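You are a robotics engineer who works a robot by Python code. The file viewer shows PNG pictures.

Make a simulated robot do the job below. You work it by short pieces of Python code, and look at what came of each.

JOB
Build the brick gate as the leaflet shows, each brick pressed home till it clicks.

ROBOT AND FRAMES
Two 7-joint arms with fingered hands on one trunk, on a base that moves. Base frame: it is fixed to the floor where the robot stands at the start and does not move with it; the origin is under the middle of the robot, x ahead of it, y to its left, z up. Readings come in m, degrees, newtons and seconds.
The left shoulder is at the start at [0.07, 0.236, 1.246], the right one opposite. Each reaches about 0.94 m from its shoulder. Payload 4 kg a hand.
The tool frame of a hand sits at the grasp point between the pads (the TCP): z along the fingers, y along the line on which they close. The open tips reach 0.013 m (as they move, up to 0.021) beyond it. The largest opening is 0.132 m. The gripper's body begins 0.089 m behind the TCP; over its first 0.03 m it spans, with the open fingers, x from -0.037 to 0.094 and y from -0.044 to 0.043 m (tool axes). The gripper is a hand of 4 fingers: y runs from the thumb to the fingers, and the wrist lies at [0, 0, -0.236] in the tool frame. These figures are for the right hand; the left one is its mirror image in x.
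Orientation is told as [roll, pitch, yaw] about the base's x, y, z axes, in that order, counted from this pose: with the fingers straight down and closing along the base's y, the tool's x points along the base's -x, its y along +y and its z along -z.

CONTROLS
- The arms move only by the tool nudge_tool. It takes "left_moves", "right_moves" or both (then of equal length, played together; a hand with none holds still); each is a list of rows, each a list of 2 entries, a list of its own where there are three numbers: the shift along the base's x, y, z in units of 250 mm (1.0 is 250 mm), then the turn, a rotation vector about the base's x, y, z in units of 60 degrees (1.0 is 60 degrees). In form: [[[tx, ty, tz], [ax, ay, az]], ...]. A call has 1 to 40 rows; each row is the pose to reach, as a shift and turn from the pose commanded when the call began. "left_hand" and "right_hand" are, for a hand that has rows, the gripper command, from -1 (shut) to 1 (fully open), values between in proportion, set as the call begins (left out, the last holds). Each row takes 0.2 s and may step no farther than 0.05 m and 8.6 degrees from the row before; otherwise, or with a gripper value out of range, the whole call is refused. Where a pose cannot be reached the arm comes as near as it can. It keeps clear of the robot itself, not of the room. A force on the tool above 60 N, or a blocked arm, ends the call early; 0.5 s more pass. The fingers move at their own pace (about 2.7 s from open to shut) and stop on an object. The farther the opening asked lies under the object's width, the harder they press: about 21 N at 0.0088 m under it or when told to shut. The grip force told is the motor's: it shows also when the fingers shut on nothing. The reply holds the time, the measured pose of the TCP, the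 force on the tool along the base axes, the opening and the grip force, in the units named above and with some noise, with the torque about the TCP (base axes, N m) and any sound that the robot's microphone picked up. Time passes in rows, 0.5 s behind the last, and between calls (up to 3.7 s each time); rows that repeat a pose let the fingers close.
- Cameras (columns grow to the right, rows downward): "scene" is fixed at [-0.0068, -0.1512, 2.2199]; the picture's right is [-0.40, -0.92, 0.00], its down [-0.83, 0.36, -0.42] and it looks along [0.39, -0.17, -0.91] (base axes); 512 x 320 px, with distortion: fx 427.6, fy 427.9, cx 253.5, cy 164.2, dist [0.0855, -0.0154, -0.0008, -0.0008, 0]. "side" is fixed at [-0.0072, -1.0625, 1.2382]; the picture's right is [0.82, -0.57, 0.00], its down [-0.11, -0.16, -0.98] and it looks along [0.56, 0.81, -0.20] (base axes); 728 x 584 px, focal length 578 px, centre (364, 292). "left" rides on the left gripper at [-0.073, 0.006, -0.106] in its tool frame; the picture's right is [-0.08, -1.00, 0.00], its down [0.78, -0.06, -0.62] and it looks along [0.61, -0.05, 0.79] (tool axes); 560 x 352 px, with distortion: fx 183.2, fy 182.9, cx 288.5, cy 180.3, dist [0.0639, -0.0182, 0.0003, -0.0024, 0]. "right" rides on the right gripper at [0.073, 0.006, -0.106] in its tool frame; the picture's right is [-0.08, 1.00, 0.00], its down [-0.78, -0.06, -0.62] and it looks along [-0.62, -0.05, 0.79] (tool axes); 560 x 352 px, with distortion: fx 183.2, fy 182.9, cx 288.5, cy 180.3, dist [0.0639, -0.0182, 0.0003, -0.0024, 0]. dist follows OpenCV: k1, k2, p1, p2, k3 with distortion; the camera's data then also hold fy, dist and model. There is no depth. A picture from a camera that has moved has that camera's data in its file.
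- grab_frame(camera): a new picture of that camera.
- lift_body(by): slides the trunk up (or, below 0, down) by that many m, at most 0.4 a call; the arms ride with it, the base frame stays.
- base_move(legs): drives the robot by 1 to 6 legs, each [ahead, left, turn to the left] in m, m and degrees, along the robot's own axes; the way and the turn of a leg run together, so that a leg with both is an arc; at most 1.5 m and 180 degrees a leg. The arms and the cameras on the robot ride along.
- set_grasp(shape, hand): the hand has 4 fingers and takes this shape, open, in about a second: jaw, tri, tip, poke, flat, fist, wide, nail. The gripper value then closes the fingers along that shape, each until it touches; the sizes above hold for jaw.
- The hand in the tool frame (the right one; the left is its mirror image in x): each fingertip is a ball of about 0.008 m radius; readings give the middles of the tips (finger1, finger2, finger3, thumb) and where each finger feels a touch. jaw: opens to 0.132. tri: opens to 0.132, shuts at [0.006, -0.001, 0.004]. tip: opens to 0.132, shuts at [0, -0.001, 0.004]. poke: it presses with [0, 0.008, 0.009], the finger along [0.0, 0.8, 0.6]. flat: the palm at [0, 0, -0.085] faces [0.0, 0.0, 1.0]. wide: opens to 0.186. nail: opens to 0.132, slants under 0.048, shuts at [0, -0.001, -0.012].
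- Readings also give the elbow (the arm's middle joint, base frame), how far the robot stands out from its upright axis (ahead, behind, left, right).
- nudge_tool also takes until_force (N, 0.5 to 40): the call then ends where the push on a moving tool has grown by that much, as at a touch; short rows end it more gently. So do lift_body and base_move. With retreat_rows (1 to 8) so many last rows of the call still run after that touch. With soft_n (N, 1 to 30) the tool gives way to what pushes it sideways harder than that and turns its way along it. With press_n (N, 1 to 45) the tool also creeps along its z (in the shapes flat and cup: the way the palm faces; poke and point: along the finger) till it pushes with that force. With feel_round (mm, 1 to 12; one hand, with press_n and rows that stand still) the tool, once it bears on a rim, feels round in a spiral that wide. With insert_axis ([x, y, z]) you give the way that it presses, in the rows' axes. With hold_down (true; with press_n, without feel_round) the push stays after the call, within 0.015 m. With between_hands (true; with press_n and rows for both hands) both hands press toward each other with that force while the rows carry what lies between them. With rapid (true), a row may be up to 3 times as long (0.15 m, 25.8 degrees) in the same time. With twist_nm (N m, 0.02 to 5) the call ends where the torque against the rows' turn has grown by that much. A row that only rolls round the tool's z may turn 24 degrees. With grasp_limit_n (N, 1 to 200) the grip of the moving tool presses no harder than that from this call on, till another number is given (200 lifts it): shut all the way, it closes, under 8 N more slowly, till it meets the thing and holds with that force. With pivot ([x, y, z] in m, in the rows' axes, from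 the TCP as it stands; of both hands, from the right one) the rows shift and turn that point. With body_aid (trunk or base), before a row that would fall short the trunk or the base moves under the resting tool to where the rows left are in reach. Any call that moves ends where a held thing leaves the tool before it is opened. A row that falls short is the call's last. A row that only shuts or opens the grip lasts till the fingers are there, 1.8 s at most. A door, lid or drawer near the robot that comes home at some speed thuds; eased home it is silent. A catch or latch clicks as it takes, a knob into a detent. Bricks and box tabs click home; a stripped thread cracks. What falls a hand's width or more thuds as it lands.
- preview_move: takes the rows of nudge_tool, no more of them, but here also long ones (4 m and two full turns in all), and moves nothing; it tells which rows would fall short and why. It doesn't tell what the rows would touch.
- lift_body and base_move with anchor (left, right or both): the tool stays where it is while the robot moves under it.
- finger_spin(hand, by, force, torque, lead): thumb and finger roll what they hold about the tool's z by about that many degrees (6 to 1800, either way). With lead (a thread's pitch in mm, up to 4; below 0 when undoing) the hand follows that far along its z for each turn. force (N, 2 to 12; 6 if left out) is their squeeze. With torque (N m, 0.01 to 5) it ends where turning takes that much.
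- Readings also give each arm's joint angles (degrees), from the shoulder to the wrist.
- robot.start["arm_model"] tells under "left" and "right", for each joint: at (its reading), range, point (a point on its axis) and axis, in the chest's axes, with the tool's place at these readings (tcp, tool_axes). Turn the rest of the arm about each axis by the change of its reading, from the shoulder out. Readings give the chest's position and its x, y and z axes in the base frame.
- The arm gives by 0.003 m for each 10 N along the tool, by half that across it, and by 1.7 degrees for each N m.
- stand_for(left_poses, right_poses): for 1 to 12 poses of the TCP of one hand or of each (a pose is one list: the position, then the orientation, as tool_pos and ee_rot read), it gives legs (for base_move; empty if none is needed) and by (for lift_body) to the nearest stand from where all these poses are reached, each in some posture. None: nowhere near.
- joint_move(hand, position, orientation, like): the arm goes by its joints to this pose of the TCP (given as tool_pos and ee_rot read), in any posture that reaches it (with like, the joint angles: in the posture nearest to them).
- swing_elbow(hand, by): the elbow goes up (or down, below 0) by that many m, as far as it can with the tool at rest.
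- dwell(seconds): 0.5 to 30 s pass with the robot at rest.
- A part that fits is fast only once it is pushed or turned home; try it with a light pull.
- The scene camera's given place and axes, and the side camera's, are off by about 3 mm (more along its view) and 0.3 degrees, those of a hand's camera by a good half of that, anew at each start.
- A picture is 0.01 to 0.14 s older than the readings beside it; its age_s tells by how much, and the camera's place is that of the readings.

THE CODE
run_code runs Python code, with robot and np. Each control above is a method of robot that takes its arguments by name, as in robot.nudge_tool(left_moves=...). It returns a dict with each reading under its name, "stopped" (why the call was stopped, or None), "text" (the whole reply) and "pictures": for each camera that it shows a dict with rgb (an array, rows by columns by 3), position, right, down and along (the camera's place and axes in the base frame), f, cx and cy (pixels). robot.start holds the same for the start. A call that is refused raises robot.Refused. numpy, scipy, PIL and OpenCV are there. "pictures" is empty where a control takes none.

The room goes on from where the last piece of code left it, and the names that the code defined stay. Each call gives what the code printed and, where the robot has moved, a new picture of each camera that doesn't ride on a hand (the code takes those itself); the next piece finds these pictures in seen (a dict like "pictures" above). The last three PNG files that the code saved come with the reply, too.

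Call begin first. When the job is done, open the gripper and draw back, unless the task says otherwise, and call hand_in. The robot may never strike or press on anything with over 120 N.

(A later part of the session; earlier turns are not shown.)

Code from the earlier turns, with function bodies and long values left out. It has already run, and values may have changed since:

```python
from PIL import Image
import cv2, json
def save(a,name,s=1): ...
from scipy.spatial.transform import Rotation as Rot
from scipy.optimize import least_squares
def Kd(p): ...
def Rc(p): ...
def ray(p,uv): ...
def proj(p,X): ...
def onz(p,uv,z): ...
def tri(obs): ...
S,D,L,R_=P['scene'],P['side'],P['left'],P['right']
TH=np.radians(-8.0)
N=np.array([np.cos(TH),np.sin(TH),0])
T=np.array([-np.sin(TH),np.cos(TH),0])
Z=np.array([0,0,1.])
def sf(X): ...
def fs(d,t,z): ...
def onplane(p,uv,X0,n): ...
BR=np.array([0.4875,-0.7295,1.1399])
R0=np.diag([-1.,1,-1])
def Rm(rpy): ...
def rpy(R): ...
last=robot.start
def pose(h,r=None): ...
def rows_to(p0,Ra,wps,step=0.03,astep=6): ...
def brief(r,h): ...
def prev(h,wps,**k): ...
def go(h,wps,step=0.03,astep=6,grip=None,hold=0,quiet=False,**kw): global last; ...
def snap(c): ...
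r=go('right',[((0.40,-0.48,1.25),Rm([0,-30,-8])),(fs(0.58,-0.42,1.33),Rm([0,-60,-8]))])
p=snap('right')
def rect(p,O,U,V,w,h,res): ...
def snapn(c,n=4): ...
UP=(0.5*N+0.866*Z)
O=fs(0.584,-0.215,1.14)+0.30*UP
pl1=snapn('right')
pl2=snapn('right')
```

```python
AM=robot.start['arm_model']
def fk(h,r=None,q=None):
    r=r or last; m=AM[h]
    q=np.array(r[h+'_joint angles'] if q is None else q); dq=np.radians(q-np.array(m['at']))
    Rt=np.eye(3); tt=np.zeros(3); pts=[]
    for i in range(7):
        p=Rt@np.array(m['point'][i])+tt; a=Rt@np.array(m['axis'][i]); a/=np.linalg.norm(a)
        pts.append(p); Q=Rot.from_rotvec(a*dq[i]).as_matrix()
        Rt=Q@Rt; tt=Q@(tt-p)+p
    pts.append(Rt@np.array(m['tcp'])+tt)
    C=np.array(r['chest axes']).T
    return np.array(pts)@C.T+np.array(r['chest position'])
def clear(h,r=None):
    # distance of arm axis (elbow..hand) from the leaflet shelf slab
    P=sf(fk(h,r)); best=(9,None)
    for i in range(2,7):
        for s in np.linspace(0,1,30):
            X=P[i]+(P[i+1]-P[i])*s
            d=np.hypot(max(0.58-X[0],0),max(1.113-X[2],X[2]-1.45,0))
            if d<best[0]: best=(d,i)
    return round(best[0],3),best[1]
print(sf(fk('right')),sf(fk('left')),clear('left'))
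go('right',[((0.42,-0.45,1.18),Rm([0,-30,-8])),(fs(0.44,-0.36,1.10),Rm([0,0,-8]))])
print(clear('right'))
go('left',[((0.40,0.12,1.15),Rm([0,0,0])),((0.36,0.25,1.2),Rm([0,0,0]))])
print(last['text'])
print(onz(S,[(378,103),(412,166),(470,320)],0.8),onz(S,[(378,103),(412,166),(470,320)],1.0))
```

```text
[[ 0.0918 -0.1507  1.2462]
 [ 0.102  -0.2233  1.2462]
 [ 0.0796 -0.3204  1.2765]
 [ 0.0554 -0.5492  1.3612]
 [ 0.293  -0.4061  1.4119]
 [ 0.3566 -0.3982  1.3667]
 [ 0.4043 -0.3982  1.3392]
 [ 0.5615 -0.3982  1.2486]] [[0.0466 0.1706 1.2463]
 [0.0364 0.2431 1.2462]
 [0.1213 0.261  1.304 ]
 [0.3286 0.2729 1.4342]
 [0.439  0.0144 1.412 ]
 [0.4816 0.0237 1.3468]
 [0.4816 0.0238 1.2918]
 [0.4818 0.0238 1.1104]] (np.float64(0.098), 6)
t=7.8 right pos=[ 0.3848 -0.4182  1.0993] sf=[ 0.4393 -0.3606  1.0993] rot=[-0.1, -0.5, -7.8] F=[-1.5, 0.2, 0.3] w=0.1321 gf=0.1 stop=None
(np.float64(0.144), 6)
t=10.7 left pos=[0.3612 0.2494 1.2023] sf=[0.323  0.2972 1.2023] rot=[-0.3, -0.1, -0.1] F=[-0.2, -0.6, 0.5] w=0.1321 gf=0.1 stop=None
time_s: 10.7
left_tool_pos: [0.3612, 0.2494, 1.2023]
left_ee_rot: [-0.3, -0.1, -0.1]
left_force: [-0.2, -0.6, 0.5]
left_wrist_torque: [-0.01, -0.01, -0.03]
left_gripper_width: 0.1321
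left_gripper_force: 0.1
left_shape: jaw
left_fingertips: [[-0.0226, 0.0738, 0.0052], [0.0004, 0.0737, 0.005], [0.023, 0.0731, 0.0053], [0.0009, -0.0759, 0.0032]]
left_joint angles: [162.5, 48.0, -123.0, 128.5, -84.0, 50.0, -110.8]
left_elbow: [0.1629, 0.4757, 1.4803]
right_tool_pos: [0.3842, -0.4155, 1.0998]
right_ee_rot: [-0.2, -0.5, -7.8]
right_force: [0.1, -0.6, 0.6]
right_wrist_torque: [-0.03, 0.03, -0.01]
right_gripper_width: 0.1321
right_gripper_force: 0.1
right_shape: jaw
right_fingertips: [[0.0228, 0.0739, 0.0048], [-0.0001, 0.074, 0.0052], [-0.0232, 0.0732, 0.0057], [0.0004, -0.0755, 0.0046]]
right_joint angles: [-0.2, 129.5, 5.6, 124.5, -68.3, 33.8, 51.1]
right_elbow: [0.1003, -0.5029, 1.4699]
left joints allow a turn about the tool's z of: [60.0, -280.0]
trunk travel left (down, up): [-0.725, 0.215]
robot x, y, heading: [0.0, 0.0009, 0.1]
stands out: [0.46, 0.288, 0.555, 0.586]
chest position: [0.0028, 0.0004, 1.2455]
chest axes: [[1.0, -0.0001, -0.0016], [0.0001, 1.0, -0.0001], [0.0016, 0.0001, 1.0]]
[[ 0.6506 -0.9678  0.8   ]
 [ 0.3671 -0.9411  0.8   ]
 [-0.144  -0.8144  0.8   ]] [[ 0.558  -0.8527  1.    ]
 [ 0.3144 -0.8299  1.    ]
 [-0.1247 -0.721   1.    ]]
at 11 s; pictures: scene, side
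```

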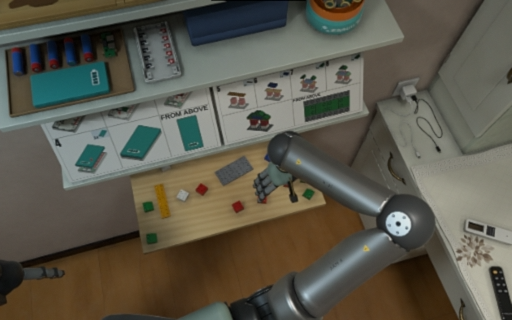

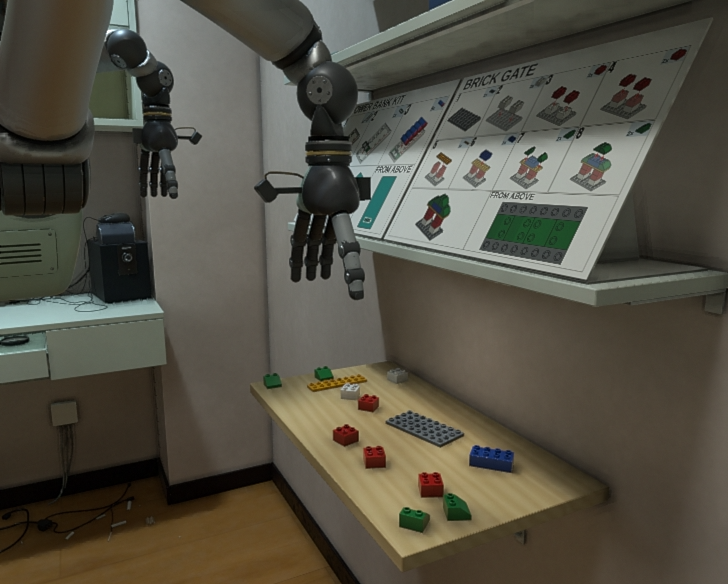

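```python
last=robot.lift_body(by=-0.15); brief(last,'right')
for sh in ['tri','nail','tip']:
    last=robot.set_grasp(shape=sh,hand='right'); print(sh,last['right_fingertips'],last['right_gripper_width'])
go('right',[(fs(0.50,-0.30,0.90),Rm([0,0,-8]))],hold=2)
print(clear('right'),sf(fk('right')))
V=[]
p=snapn('right');V.append(p); save(p['rgb'],'a.png',2.5)
print(last['text'])
```

```text
t=13.1 right pos=[ 0.3848 -0.4184  0.9512] sf=[ 0.4393 -0.3608  0.9512] rot=[-0.2, -0.5, -7.8] F=[0.3, 0.0, 0.4] w=0.1321 gf=0.2 stop=None
tri [[0.0228, 0.0739, 0.0048], [-0.0001, 0.074, 0.0052], [-0.0226, 0.0986, -0.0094], [-0.0001, -0.0757, 0.0036]] 0.1322
nail [[0.0226, 0.0986, -0.0088], [-0.0001, 0.074, 0.0052], [-0.0234, 0.1035, -0.0122], [-0.0003, -0.0756, 0.0041]] 0.1321
tip [[0.0236, 0.103, -0.0114], [-0.0001, 0.074, 0.0052], [-0.0234, 0.1035, -0.0122], [0.0007, -0.0767, 0.0033]] 0.1321
t=17.4 right pos=[ 0.454  -0.3683  0.8986] sf=[ 0.5008 -0.3015  0.8986] rot=[0.0, 0.0, -7.7] F=[0.1, 0.2, -0.4] w=0.1321 gf=0.1 stop=None
(np.float64(0.082), 5) [[ 0.0914 -0.1492  1.0948]
 [ 0.1015 -0.2218  1.0949]
 [ 0.1405 -0.2908  1.1626]
 [ 0.2601 -0.4406  1.3153]
 [ 0.4639 -0.2804  1.2045]
 [ 0.4981 -0.2994  1.1365]
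 [ 0.4981 -0.2994  1.0815]
 [ 0.4986 -0.2995  0.9001]]
time_s: 17.4
left_tool_pos: [0.36, 0.2495, 1.0497]
left_ee_rot: [-0.1, 0.0, 0.0]
left_force: [-0.7, 0.4, 0.3]
left_mean force: [0.14, -0.05, 0.37]
left_wrist_torque: [-0.01, -0.02, 0.02]
left_gripper_width: 0.1321
left_gripper_force: 0.0
left_shape: jaw
left_fingertips: [[-0.0226, 0.0738, 0.0052], [0.0004, 0.0737, 0.005], [0.023, 0.0731, 0.0053], [0.0009, -0.0759, 0.0032]]
left_joint angles: [162.6, 47.7, -123.2, 128.5, -83.9, 50.1, -110.7]
left_elbow: [0.1596, 0.4749, 1.3331]
right_tool_pos: [0.454, -0.3683, 0.8986]
right_ee_rot: [0.0, 0.0, -7.7]
right_force: [0.1, 0.2, -0.4]
right_mean force: [0.29, 0.11, -0.18]
right_wrist_torque: [0.0, -0.01, 0.02]
right_gripper_width: 0.1321
right_gripper_force: 0.1
right_shape: tip
right_fingertips: [[0.0236, 0.103, -0.0114], [-0.0001, 0.074, 0.0052], [-0.0234, 0.1035, -0.0122], [0.0007, -0.0767, 0.0033]]
right_joint angles: [-23.2, 134.9, 18.3, 117.6, -58.6, 29.7, 60.6]
right_elbow: [0.1992, -0.4761, 1.3165]
right joints allow a turn about the tool's z of: [110.0, -230.0]
trunk travel left (down, up): [-0.575, 0.365]
robot x, y, heading: [0.0, 0.0009, 0.1]
stands out: [0.509, 0.288, 0.554, 0.559]
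chest position: [0.0033, -0.0006, 1.0942]
chest axes: [[1.0, 0.0, -0.0024], [0.0, 1.0, 0.0003], [0.0024, -0.0003, 1.0]]
at 17 s; pictures: scene, side, a.png
```

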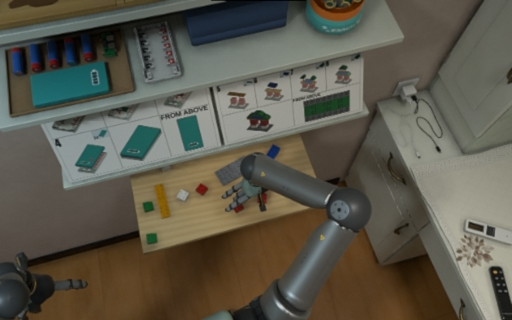

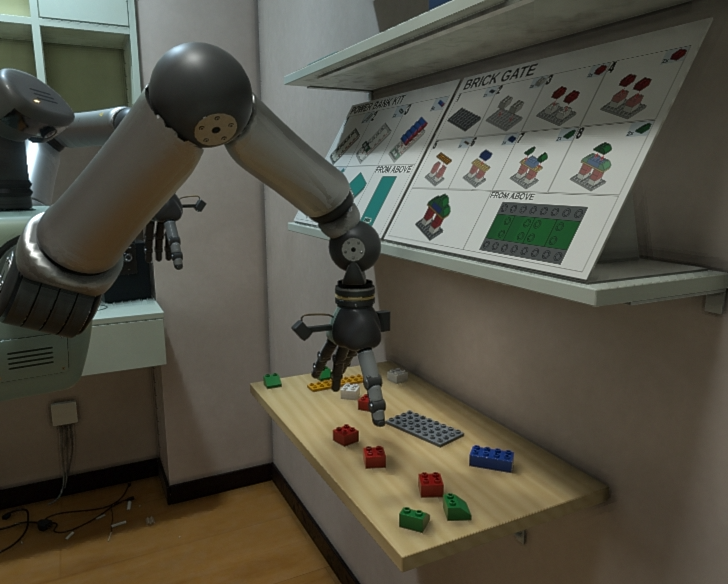

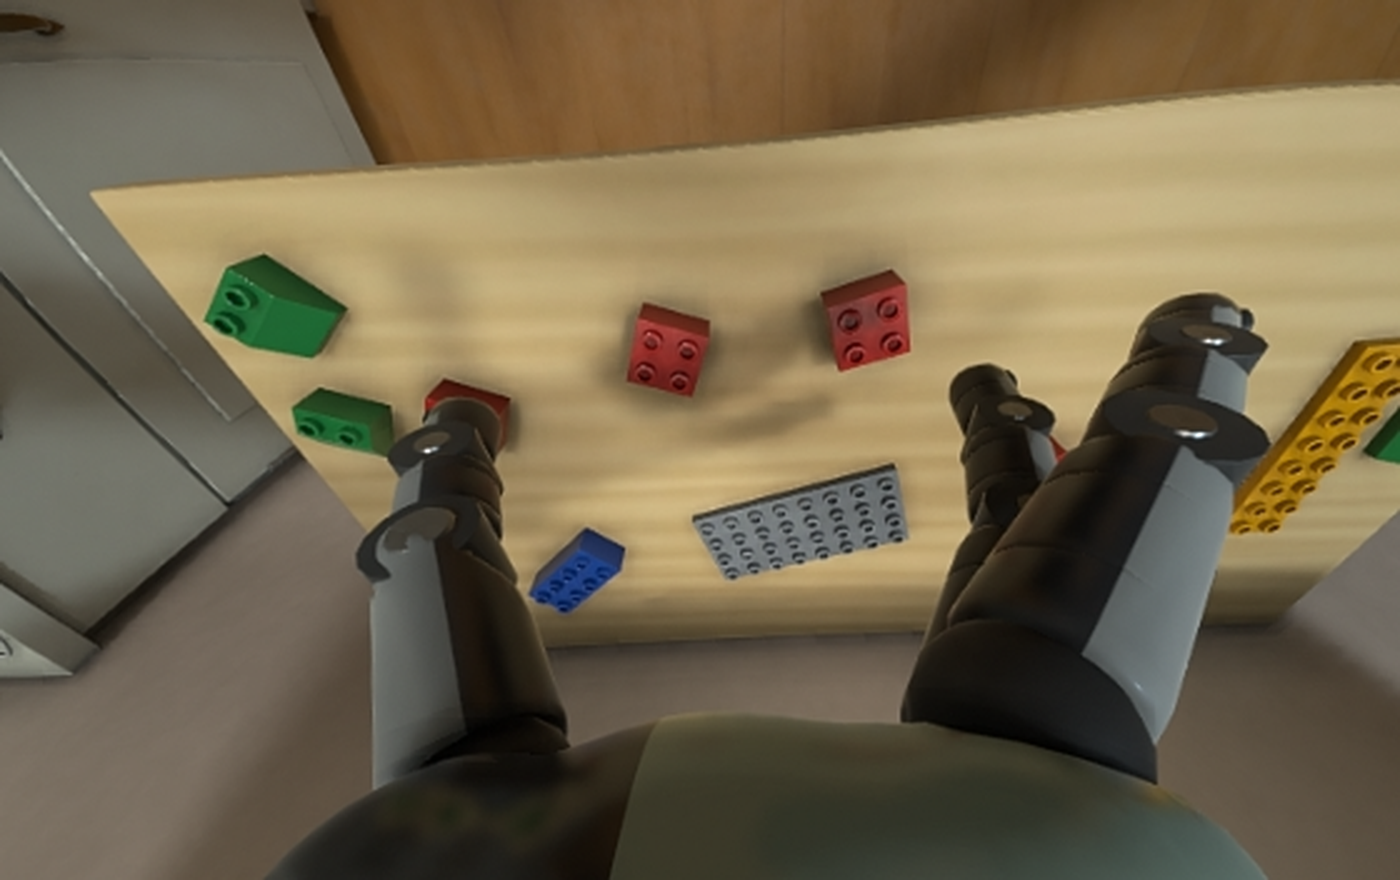

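```python
def snapn(c,n=4):
    rs=[robot.grab_frame(camera=c) for i in range(n)]
    ps=[r['pictures'][c] for r in rs]
    p=dict(ps[0]); p['rgb']=np.mean([q['rgb'].astype(float) for q in ps],0).round().astype(np.uint8)
    for k in ['position','right','down','along']: p[k]=np.mean([q[k] for q in ps],0)
    p['cam']=c
    p['spread']=np.std([q['position'] for q in ps],0)
    return p
r=robot.grab_frame(camera='right'); print([k for k in r.keys()]); print(r['text'])
V=[]
V.append(snapn('right')); print(V[-1]['spread'])
for d,t,z,yaw in [(0.50,-0.27,0.85,-8),(0.50,-0.27,0.85,-55),(0.50,-0.27,0.86,-98),(0.50,-0.27,0.93,-98)]:
    go('right',[(fs(d,t,z),Rm([0,0,yaw]))],hold=3); print(clear('right'))
    V.append(snapn('right'))
save(V[1]['rgb'],'a.png',2.5);save(V[3]['rgb'],'b.png',2.5)
```

```text
['stopped', 'text', 'taken', 'pictures']
taken
[0. 0. 0.]
t=19.3 right pos=[ 0.4583 -0.3372  0.8513] sf=[ 0.5008 -0.2701  0.8513] rot=[0.0, 0.1, -8.3] F=[1.6, 0.3, 0.0] w=0.1321 gf=0.1 stop=None
(np.float64(0.086), 4)
t=21.6 right pos=[ 0.4576 -0.3374  0.8485] sf=[ 0.5001 -0.2704  0.8485] rot=[-0.1, 0.0, -55.2] F=[-0.4, 0.5, -0.3] w=0.1321 gf=0.0 stop=None
(np.float64(0.087), 4)
t=23.9 right pos=[ 0.4563 -0.336   0.8596] sf=[ 0.4986 -0.2692  0.8596] rot=[-0.2, -0.1, -97.8] F=[-0.9, -0.5, -0.2] w=0.1321 gf=0.0 stop=None
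(np.float64(0.085), 4)
t=25.2 right pos=[ 0.458  -0.3391  0.9298] sf=[ 0.5007 -0.2721  0.9298] rot=[0.4, -0.2, -97.8] F=[-0.6, 0.1, -1.0] w=0.1321 gf=0.1 stop=None
(np.float64(0.083), 5)
at 25 s; pictures: scene, side, a.png, b.png
```

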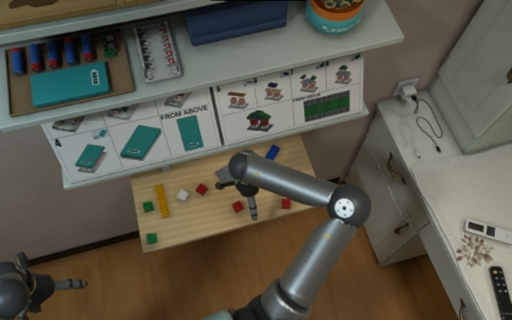

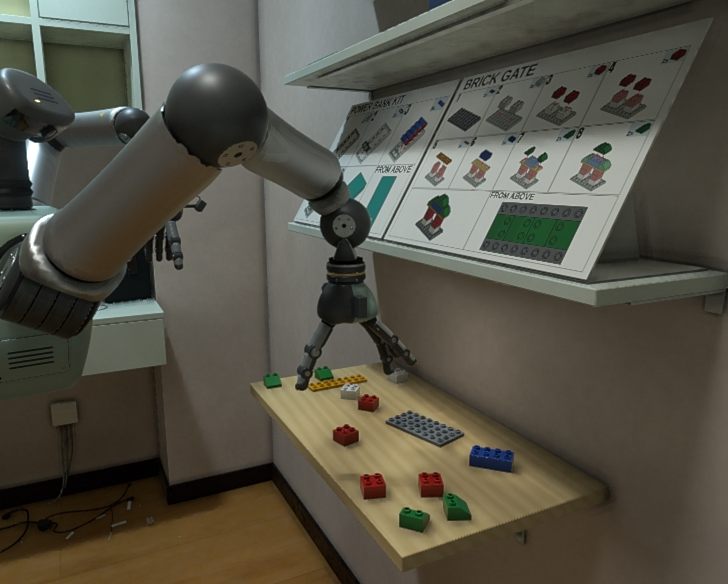

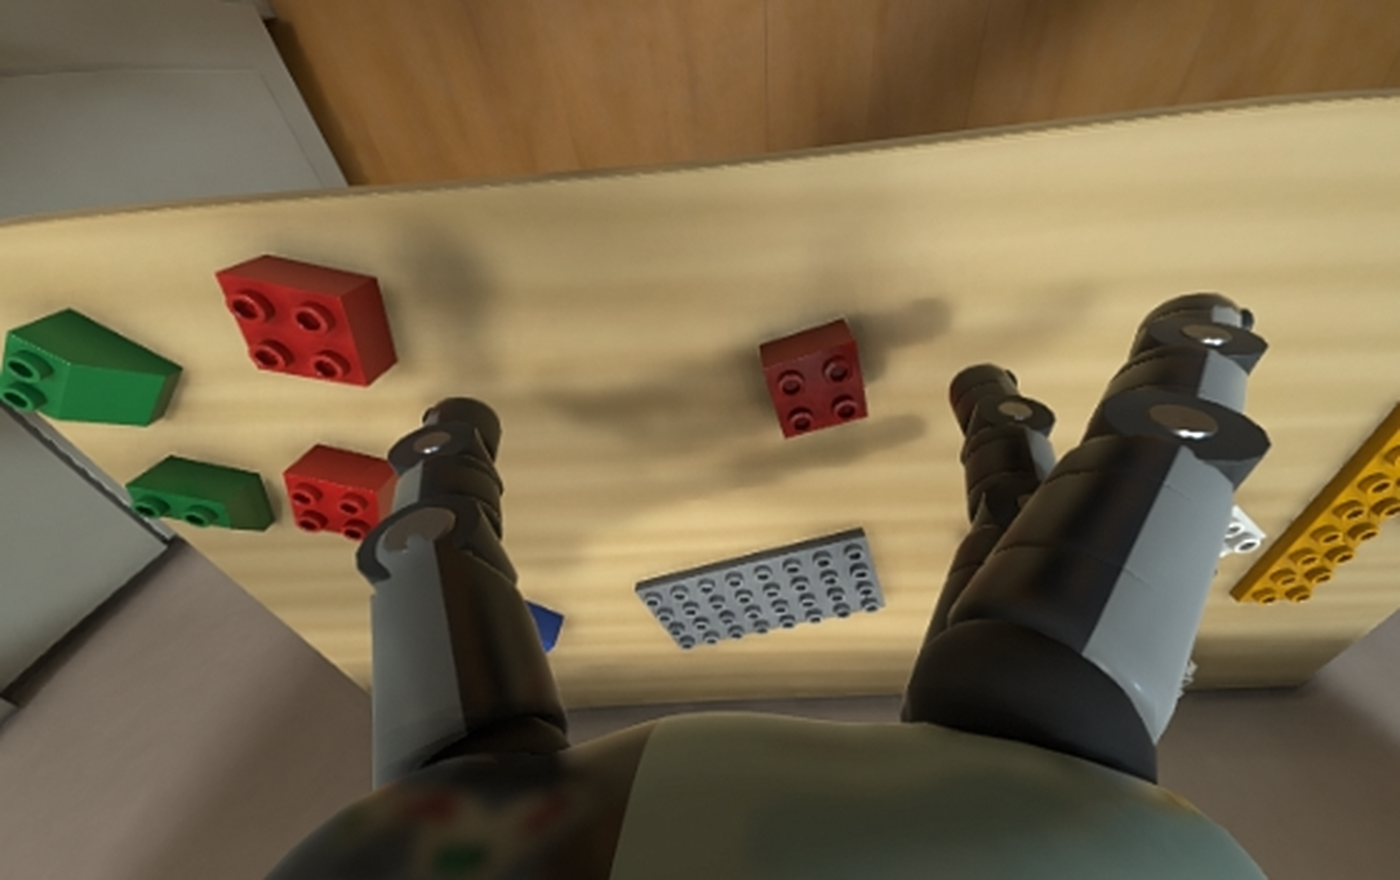

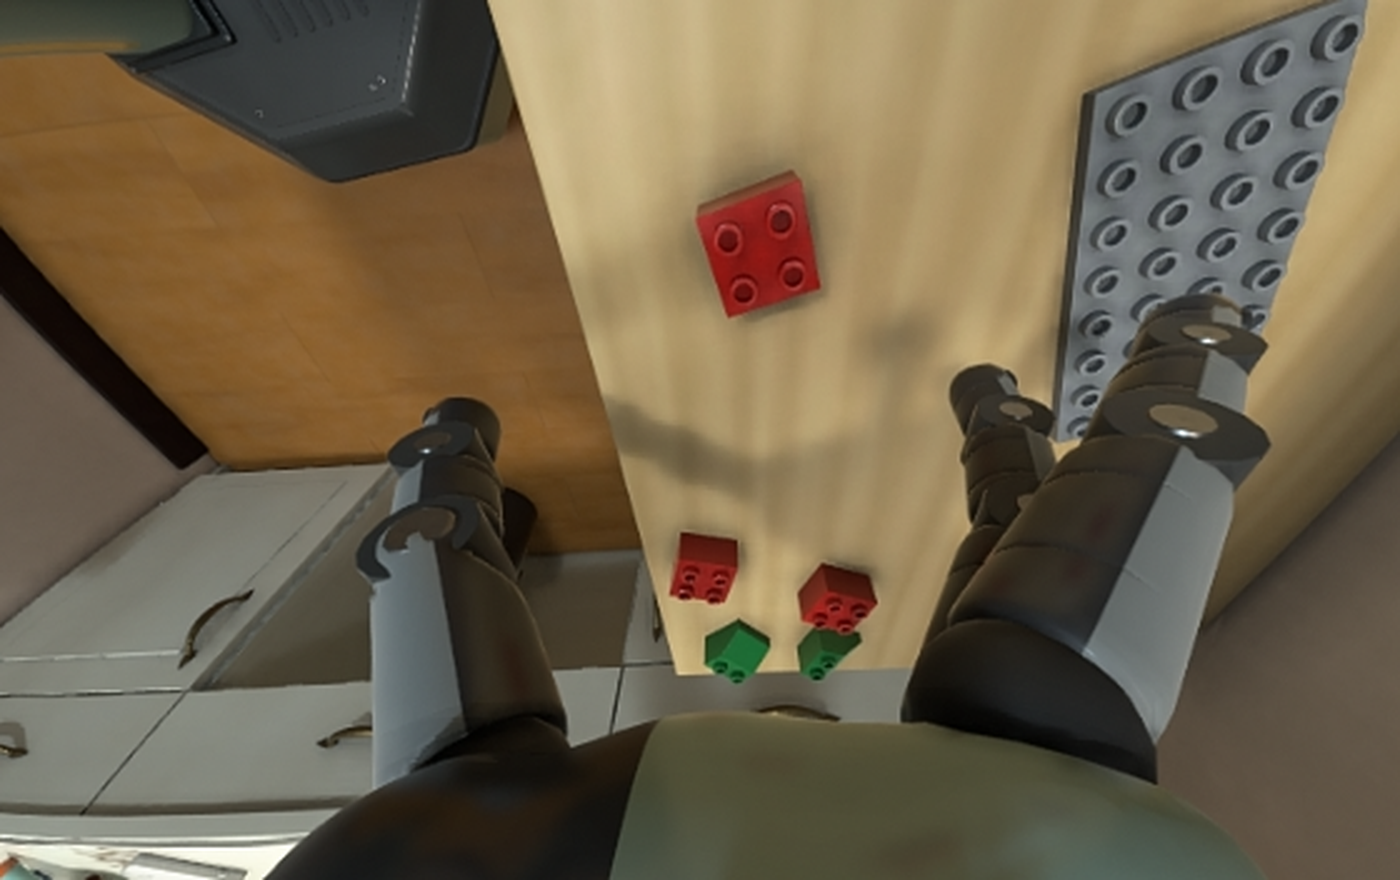

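```python
s=2.5
def u(x,y): return ((x+0.5)/s-0.5,(y+0.5)/s-0.5)
print('r2 top corner',tri([(V[0],u(839,371)),(V[1],u(786,437)),(V[3],u(820,289))]))
print('r2 top corner',tri([(V[0],u(910,351)),(V[1],u(868,417)),(V[3],u(800,181))]))
print('r2 top corner',tri([(V[0],u(905,285)),(V[1],u(853,339)),(V[3],u(697,217))]))
print('table corner',tri([(V[0],u(91,192)),(V[3],u(677,675))]))
print('plate corner',tri([(V[0],u(895,470)),(V[1],u(862,535)),(V[3],u(1095,94))]))
print('r3 old',sf(onz(V[0],[u(667,357)],0.82)),'new',sf(onz(V[1],[u(293,333)],0.82)))
save(V[0]['rgb'],'a.png',1.5);save(V[2]['rgb'],'b.png',2);save(V[4]['rgb'],'c.png',2)
```

```text
r2 top corner (array([ 0.4924, -0.3209,  0.8158]), [array([ 0.4, -0.5]), array([-0.3,  0.2]), array([0.5, 0.1])])
r2 top corner (array([ 0.4892, -0.2901,  0.8164]), [array([ 0.3, -0.2]), array([ 0.1, -0.2]), array([0.7, 0.6])])
r2 top corner (array([ 0.459 , -0.2931,  0.8146]), [array([-0.1, -1. ]), array([0.9, 0.4]), array([0.9, 0.8])])
table corner (array([ 0.3667, -0.5951,  0.7963]), [array([ 0.2, -0.7]), array([0.3, 0.2])])
plate corner (array([ 0.5726, -0.291 ,  0.8005]), [array([-0.1, -0.7]), array([ 0.6, -0. ]), array([1.5, 1.1])])
r3 old [[ 0.5179 -0.3267  0.82  ]] new [[ 0.4778 -0.3985  0.82  ]]
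at 25 s; pictures: a.png, b.png, c.png
```

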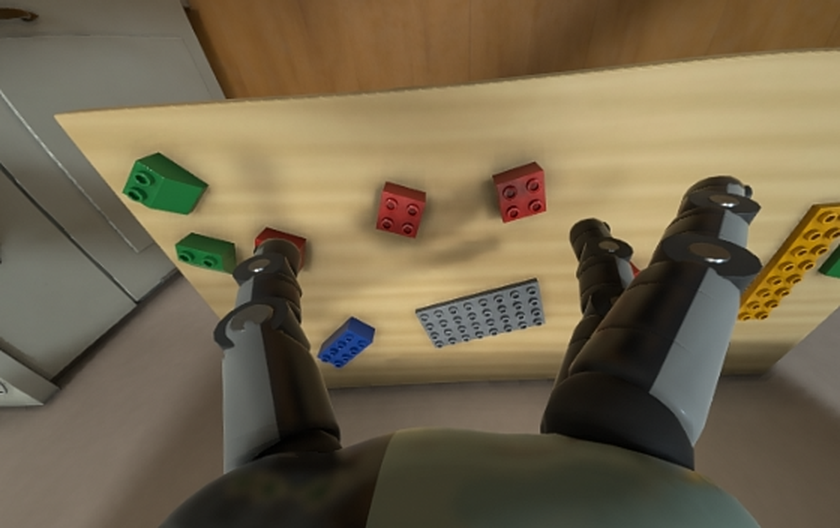

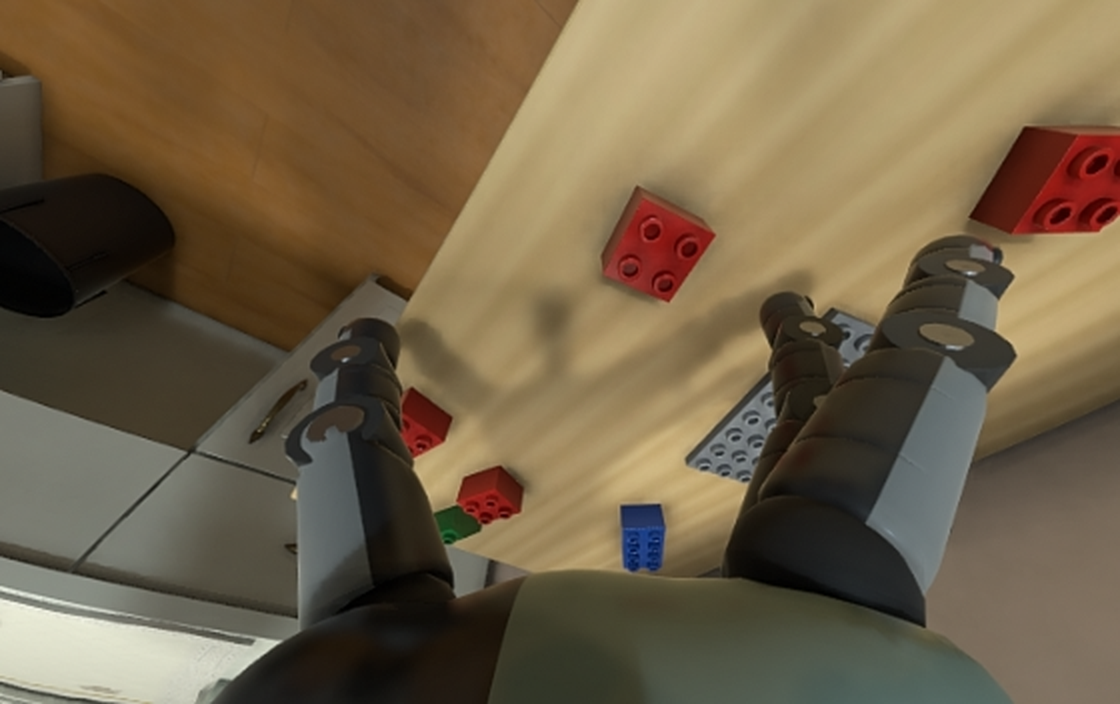

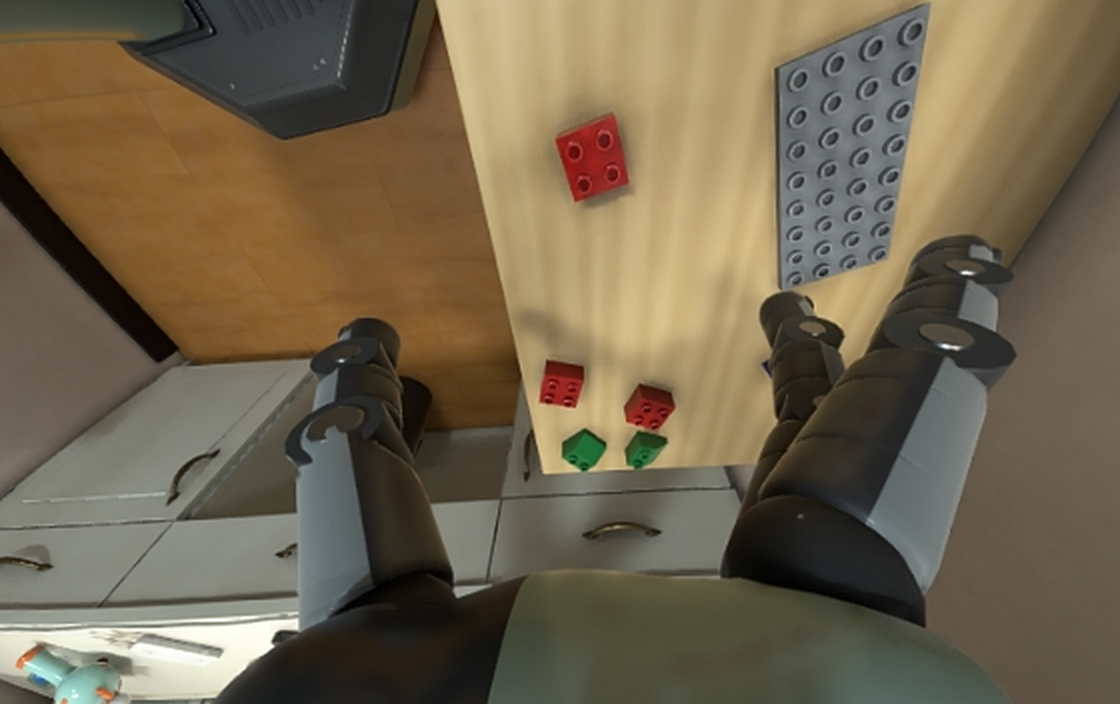

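```python
from scipy.ndimage import map_coordinates, gaussian_filter
DIM=dict(P=0.016,H=0.0192,HP=0.0064,SR=0.0047,SH=0.0045,G=0.0002,LIP=0.0034)
KINDS={'b22':(2,2,'H'),'b24':(4,2,'H'),'p28':(8,2,'HP'),'p48':(8,4,'HP'),'slope':(2,2,'H')}
def model(kind,dim=None):
    d=dim or DIM; nx,ny,hk=KINDS[kind]; P=d['P']; h=d[hk]
    a=nx*P/2-d['G']/2; b=ny*P/2-d['G']/2
    if kind=='slope': prof=[(-a,0),(a,0),(a,d['LIP']),(0,h),(-a,h)]   # slope falls toward +x
    else: prof=[(-a,0),(a,0),(a,h),(-a,h)]
    n=len(prof); E=[];PL=[(np.array([0,1.,0]),b),(np.array([0,-1.,0]),b)]
    for i in range(n):
        (x0,z0),(x1,z1)=prof[i],prof[(i+1)%n]
        E+=[((x0,-b,z0),(x1,-b,z1)),((x0,b,z0),(x1,b,z1)),((x0,-b,z0),(x0,b,z0))]
        nn=np.array([z1-z0,0,-(x1-x0)]); nn/=np.linalg.norm(nn); PL.append((nn,nn@np.array([x0,0,z0])))
    st=[((i-(nx-1)/2)*P,(j-(ny-1)/2)*P) for i in range(nx) for j in range(ny)]
    if kind=='slope': st=[s for s in st if s[0]<0]
    return dict(E=np.array(E,float),PL=PL,st=np.array(st),h=h,SR=d['SR'],SH=d['SH'])
def samples(kind,dim=None,ds=0.002):
    m=model(kind,dim); m0=model(kind,DIM0); X=[];Tn=[];ty=[]
    for (a,b),(a0,b0) in zip(m['E'],m0['E']):
        Ln=np.linalg.norm(b0-a0); n=max(1,int(Ln/ds)-1)
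        for s in (np.arange(n)+1)/(n+1):
            X.append(a+(b-a)*s);Tn.append((b-a)/np.linalg.norm(b-a));ty.append(0)
    for sx,sy in m['st']:
        for t in np.arange(12)*np.pi/6:
            X.append((sx+m['SR']*np.cos(t),sy+m['SR']*np.sin(t),m['h']+m['SH']));Tn.append((-np.sin(t),np.cos(t),0));ty.append(1)
    return np.array(X),np.array(Tn),np.array(ty)
DIM0=dict(DIM)
def occl(kind,Rb,tb,C,X,margin=0.0):
    m=model(kind); c=(C-tb)@Rb; x=(X-tb)@Rb; v=x-c; Ln=np.linalg.norm(v,axis=1); v=v/Ln[:,None]
    t0=np.zeros(len(X)); t1=Ln-0.0006
    for n,dd in m['PL']:
        dd=dd+margin-0.00005; den=v@n; num=dd-c@n
        with np.errstate(divide='ignore',invalid='ignore'): t=num/den
        t0=np.where(den<0,np.maximum(t0,t),t0); t1=np.where(den>0,np.minimum(t1,t),t1)
    hit=t0<t1
    for sx,sy in m['st']:
        o=c[:2]-(sx,sy); A=(v[:,:2]**2).sum(1); B=v[:,:2]@o; Cc=o@o-(m['SR']+margin)**2
        disc=B*B-A*Cc; ok=disc>0; sq=np.sqrt(np.maximum(disc,0))
        ta=(-B-sq)/A; tb_=(-B+sq)/A
        za=(m['h']-c[2])/v[:,2]; zb=(m['h']+m['SH']+margin-c[2])/v[:,2]
        lo=np.maximum(ta,np.minimum(za,zb)); hi=np.minimum(np.minimum(tb_,np.maximum(za,zb)),Ln-0.0006)
        hit|=ok&(lo<hi)
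    return hit
def P6(x):  # x,y,z,yaw(deg),rx,ry (deg, small tilt about base axes)
    return Rot.from_rotvec(np.radians([x[4],x[5],0])).as_matrix()@Rot.from_euler('z',x[3],degrees=True).as_matrix(),np.array(x[:3],float)
CAL={'right':np.zeros(6),'left':np.zeros(6),'side':np.zeros(6),'scene':np.zeros(6)}
def cal(p,c=None):
    c=CAL[p['cam']] if c is None else c
    q=dict(p); R=Rc(p); q['position']=p['position']+c[:3]@R
    R2=Rot.from_rotvec(c[3:]).as_matrix().T@R
    q['right'],q['down'],q['along']=R2; return q
def fingermask(p):
    a=p['rgb'].astype(float); mx=a.max(2); mn=a.min(2)
    return (mx<62)&((mx-mn)<24)
def measure(p,kind,x,rng=2.5,others=(),mask=None,thr=6,types=(0,1)):
    Rb,tb=P6(x); X,Tn,ty=samples(kind); Xw=X@Rb.T+tb; C=p['position']
    vis=~occl(kind,Rb,tb,C,Xw)&np.isin(ty,types)
    for k2,x2 in others: vis&=~occl(k2,*P6(x2),C,Xw)
    vis&=((Xw-C)@p['along']>0.02)
    uv=proj(p,Xw); t2=proj(p,Xw+1e-4*Tn@Rb.T)-uv; ln=np.linalg.norm(t2,axis=1); t2/=ln[:,None]+1e-12; nr=np.c_[-t2[:,1],t2[:,0]]
    Hh,Ww=p['rgb'].shape[:2]
    vis&=(uv[:,0]>4)&(uv[:,0]<Ww-5)&(uv[:,1]>4)&(uv[:,1]<Hh-5)
    vis&=np.abs(((Xw-C)@Rc(p).T)[:,:2]/((Xw-C)@p['along'])[:,None]).max(1)<1.7
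    idx=np.where(vis)[0]
    if mask is not None and len(idx): idx=idx[~mask[uv[idx,1].round().astype(int),uv[idx,0].round().astype(int)]]
    if len(idx)==0: return idx,np.zeros((0,2)),np.zeros((0,2)),np.zeros(0)
    s=np.arange(-rng-0.5,rng+0.51,0.125)
    im=p.setdefault('_f',None)
    if im is None: im=p['_f']=gaussian_filter(p['rgb'].astype(float),(0.5,0.5,0))
    pr=0
    for o in (-0.7,0,0.7):
        pts=uv[idx,None,:]+s[None,:,None]*nr[idx,None,:]+o*t2[idx,None,:]
        pr=pr+np.stack([map_coordinates(im[...,k],[pts[...,1],pts[...,0]],order=1,mode='nearest') for k in range(3)],-1)/3
    g=np.linalg.norm(pr[:,8:]-pr[:,:-8],axis=2); sc=s[4:-4]
    g=gaussian_filter(g,(0,1.5))
    pk=np.zeros_like(g,bool); pk[:,1:-1]=(g[:,1:-1]>=g[:,:-2])&(g[:,1:-1]>g[:,2:])
    score=np.where(pk,g*np.exp(-0.5*(sc/(rng*0.7))**2),0); j=score.argmax(1); ar=np.arange(len(j)); gm=g[ar,j]
    ok=(score[ar,j]>0)&(gm>thr)
    return idx[ok],(uv[idx]+sc[j][:,None]*nr[idx])[ok],nr[idx][ok],np.minimum(gm[ok]/30,1.5)**0.5*np.where(ty[idx][ok]==1,0.4,1)
def fit(views,kind,x0,free=(0,1,3),others=(),rngs=(4,3,2,1.5,1.2),masks=None,prior=None,types=(0,1),verbose=True):
    x=np.array(x0,float); free=list(free); X=samples(kind)[0]; scl=np.array([1e-3,1e-3,1e-3,1,1,1])[free]
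    for rg in rngs:
        ms=[measure(p,kind,x,rg,others,None if masks is None else masks[i],types=types) for i,p in enumerate(views)]
        def res(v):
            y=x.copy(); y[free]=x[free]+v*scl; Rb,tb=P6(y); o=[]
            for p,(idx,uv,nr,w) in zip(views,ms):
                if len(idx): o.append(((proj(p,X[idx]@Rb.T+tb)-uv)*nr).sum(1)*w)
            if prior is not None: o.append(((y-np.array(x0))/np.array(prior))[free]*0.3)
            return np.concatenate(o)
        sol=least_squares(res,np.zeros(len(free)),loss='cauchy',f_scale=max(0.25,rg/6))
        x[free]+=sol.x*scl
    rr=res(np.zeros(len(free))*0) if False else sol.fun
    q=(np.abs(rr)<0.4).mean()
    if verbose: print(kind,'sf',sf(x[:3]),'yaw',round(x[3],2),'tilt',x[4:].round(2),'n',len(rr),'inl',round(q,2),'med',round(np.median(np.abs(rr)),2))
    return x,(np.abs(rr)<0.4).sum()
def overlay(p,objs,s=8,pad=14,box=None,draw=True):
    pts=[]
    for k,x in objs:
        Rb,tb=P6(x); X,Tn,ty=samples(k,ds=0.001); Xw=X@Rb.T+tb; vis=np.ones(len(X),bool)
        for k2,x2 in objs: vis&=~occl(k2,*P6(x2),p['position'],Xw)
        pts.append(proj(p,Xw[vis]))
    al=np.concatenate(pts); Hh,Ww=p['rgb'].shape[:2]
    x0,y0=np.maximum(al.min(0)-pad,0).astype(int); x1,y1=np.minimum(al.max(0)+pad,(Ww,Hh)).astype(int)
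    if box: x0,y0,x1,y1=box
    im=cv2.resize(np.ascontiguousarray(p['rgb'][y0:y1,x0:x1]),None,fx=s,fy=s,interpolation=cv2.INTER_CUBIC)
    cols=[(0,255,255),(255,255,0),(255,0,255)]
    if draw:
      for i,pp in enumerate(pts):
        for q in pp: cv2.circle(im,(int(round((q[0]-x0+0.5)*s-0.5)),int(round((q[1]-y0+0.5)*s-0.5))),1,cols[i%3],-1)
    return im
def mont(ims,name,W=1500):
    rows=[];cur=[];w=0
    for im in ims:
        if im.shape[1]>W: im=cv2.resize(im,(W,int(im.shape[0]*W/im.shape[1])))
        if w+im.shape[1]>W and cur: rows.append(cur);cur=[];w=0
        cur.append(im);w+=im.shape[1]
    rows.append(cur); Ht=sum(max(i.shape[0] for i in r) for r in rows); Wt=max(sum(i.shape[1] for i in r) for r in rows)
    out=np.zeros((Ht,Wt,3),np.uint8);y=0
    for r in rows:
        x=0
        for i in r: out[y:y+i.shape[0],x:x+i.shape[1]]=i;x+=i.shape[1]
        y+=max(i.shape[0] for i in r)
    Image.fromarray(out).save(name)
ZT=0.7965
xr2=[0.4756,-0.307,ZT,-6,0,0]
ims=[]
for p in V:
    x,_=fit([p],'b22',xr2); ims.append(overlay(p,[('b22',x)],s=7,pad=8))
mont(ims,'a.png')
c1=onz(V[4],[(389,35),(465,2),(390,144),(444,129)],ZT+0.005); print(c1,np.linalg.norm(c1[0]-c1[1]),np.linalg.norm(c1[0]-c1[2]))
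xp=[*c1.mean(0)[:2],ZT,np.degrees(np.arctan2(*(c1[0]-c1[2])[[1,0]])),0,0]; print(xp)
ims=[]
for p in [V[0],V[1],V[3],V[4]]:
    x,_=fit([p],'p48',xp); ims.append(overlay(p,[('p48',x)],s=5,pad=8))
mont(ims,'b.png')
```

```text
b22 sf [ 0.5145 -0.2381  0.7965] yaw 6.11 tilt [0. 0.] n 133 inl 0.8 med 0.18
b22 sf [ 0.514  -0.2381  0.7965] yaw 5.75 tilt [0. 0.] n 112 inl 0.73 med 0.23
b22 sf [ 0.514  -0.2382  0.7965] yaw 5.85 tilt [0. 0.] n 145 inl 0.9 med 0.13
b22 sf [ 0.5133 -0.2375  0.7965] yaw 5.92 tilt [0. 0.] n 127 inl 0.78 med 0.2
b22 sf [ 0.513  -0.2376  0.7965] yaw 6.07 tilt [0. 0.] n 130 inl 0.88 med 0.16
[[ 0.5707 -0.2911  0.8015]
 [ 0.6343 -0.2821  0.8015]
 [ 0.5875 -0.4145  0.8015]
 [ 0.6521 -0.4076  0.8015]] 0.0642675587218057 0.12458243818255127
[np.float64(0.611170044768389), np.float64(-0.34882314166671197), 0.7965, np.float64(97.74944130823553), 0, 0]
p48 sf [ 0.6542 -0.2609  0.7965] yaw 97.92 tilt [0. 0.] n 482 inl 0.79 med 0.2
p48 sf [ 0.6533 -0.2605  0.7965] yaw 97.98 tilt [0. 0.] n 483 inl 0.82 med 0.22
p48 sf [ 0.653  -0.2602  0.7965] yaw 97.98 tilt [0. 0.] n 408 inl 0.73 med 0.21
p48 sf [ 0.6529 -0.26    0.7965] yaw 97.84 tilt [0. 0.] n 543 inl 0.85 med 0.15
at 25 s; pictures: a.png, b.png
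```

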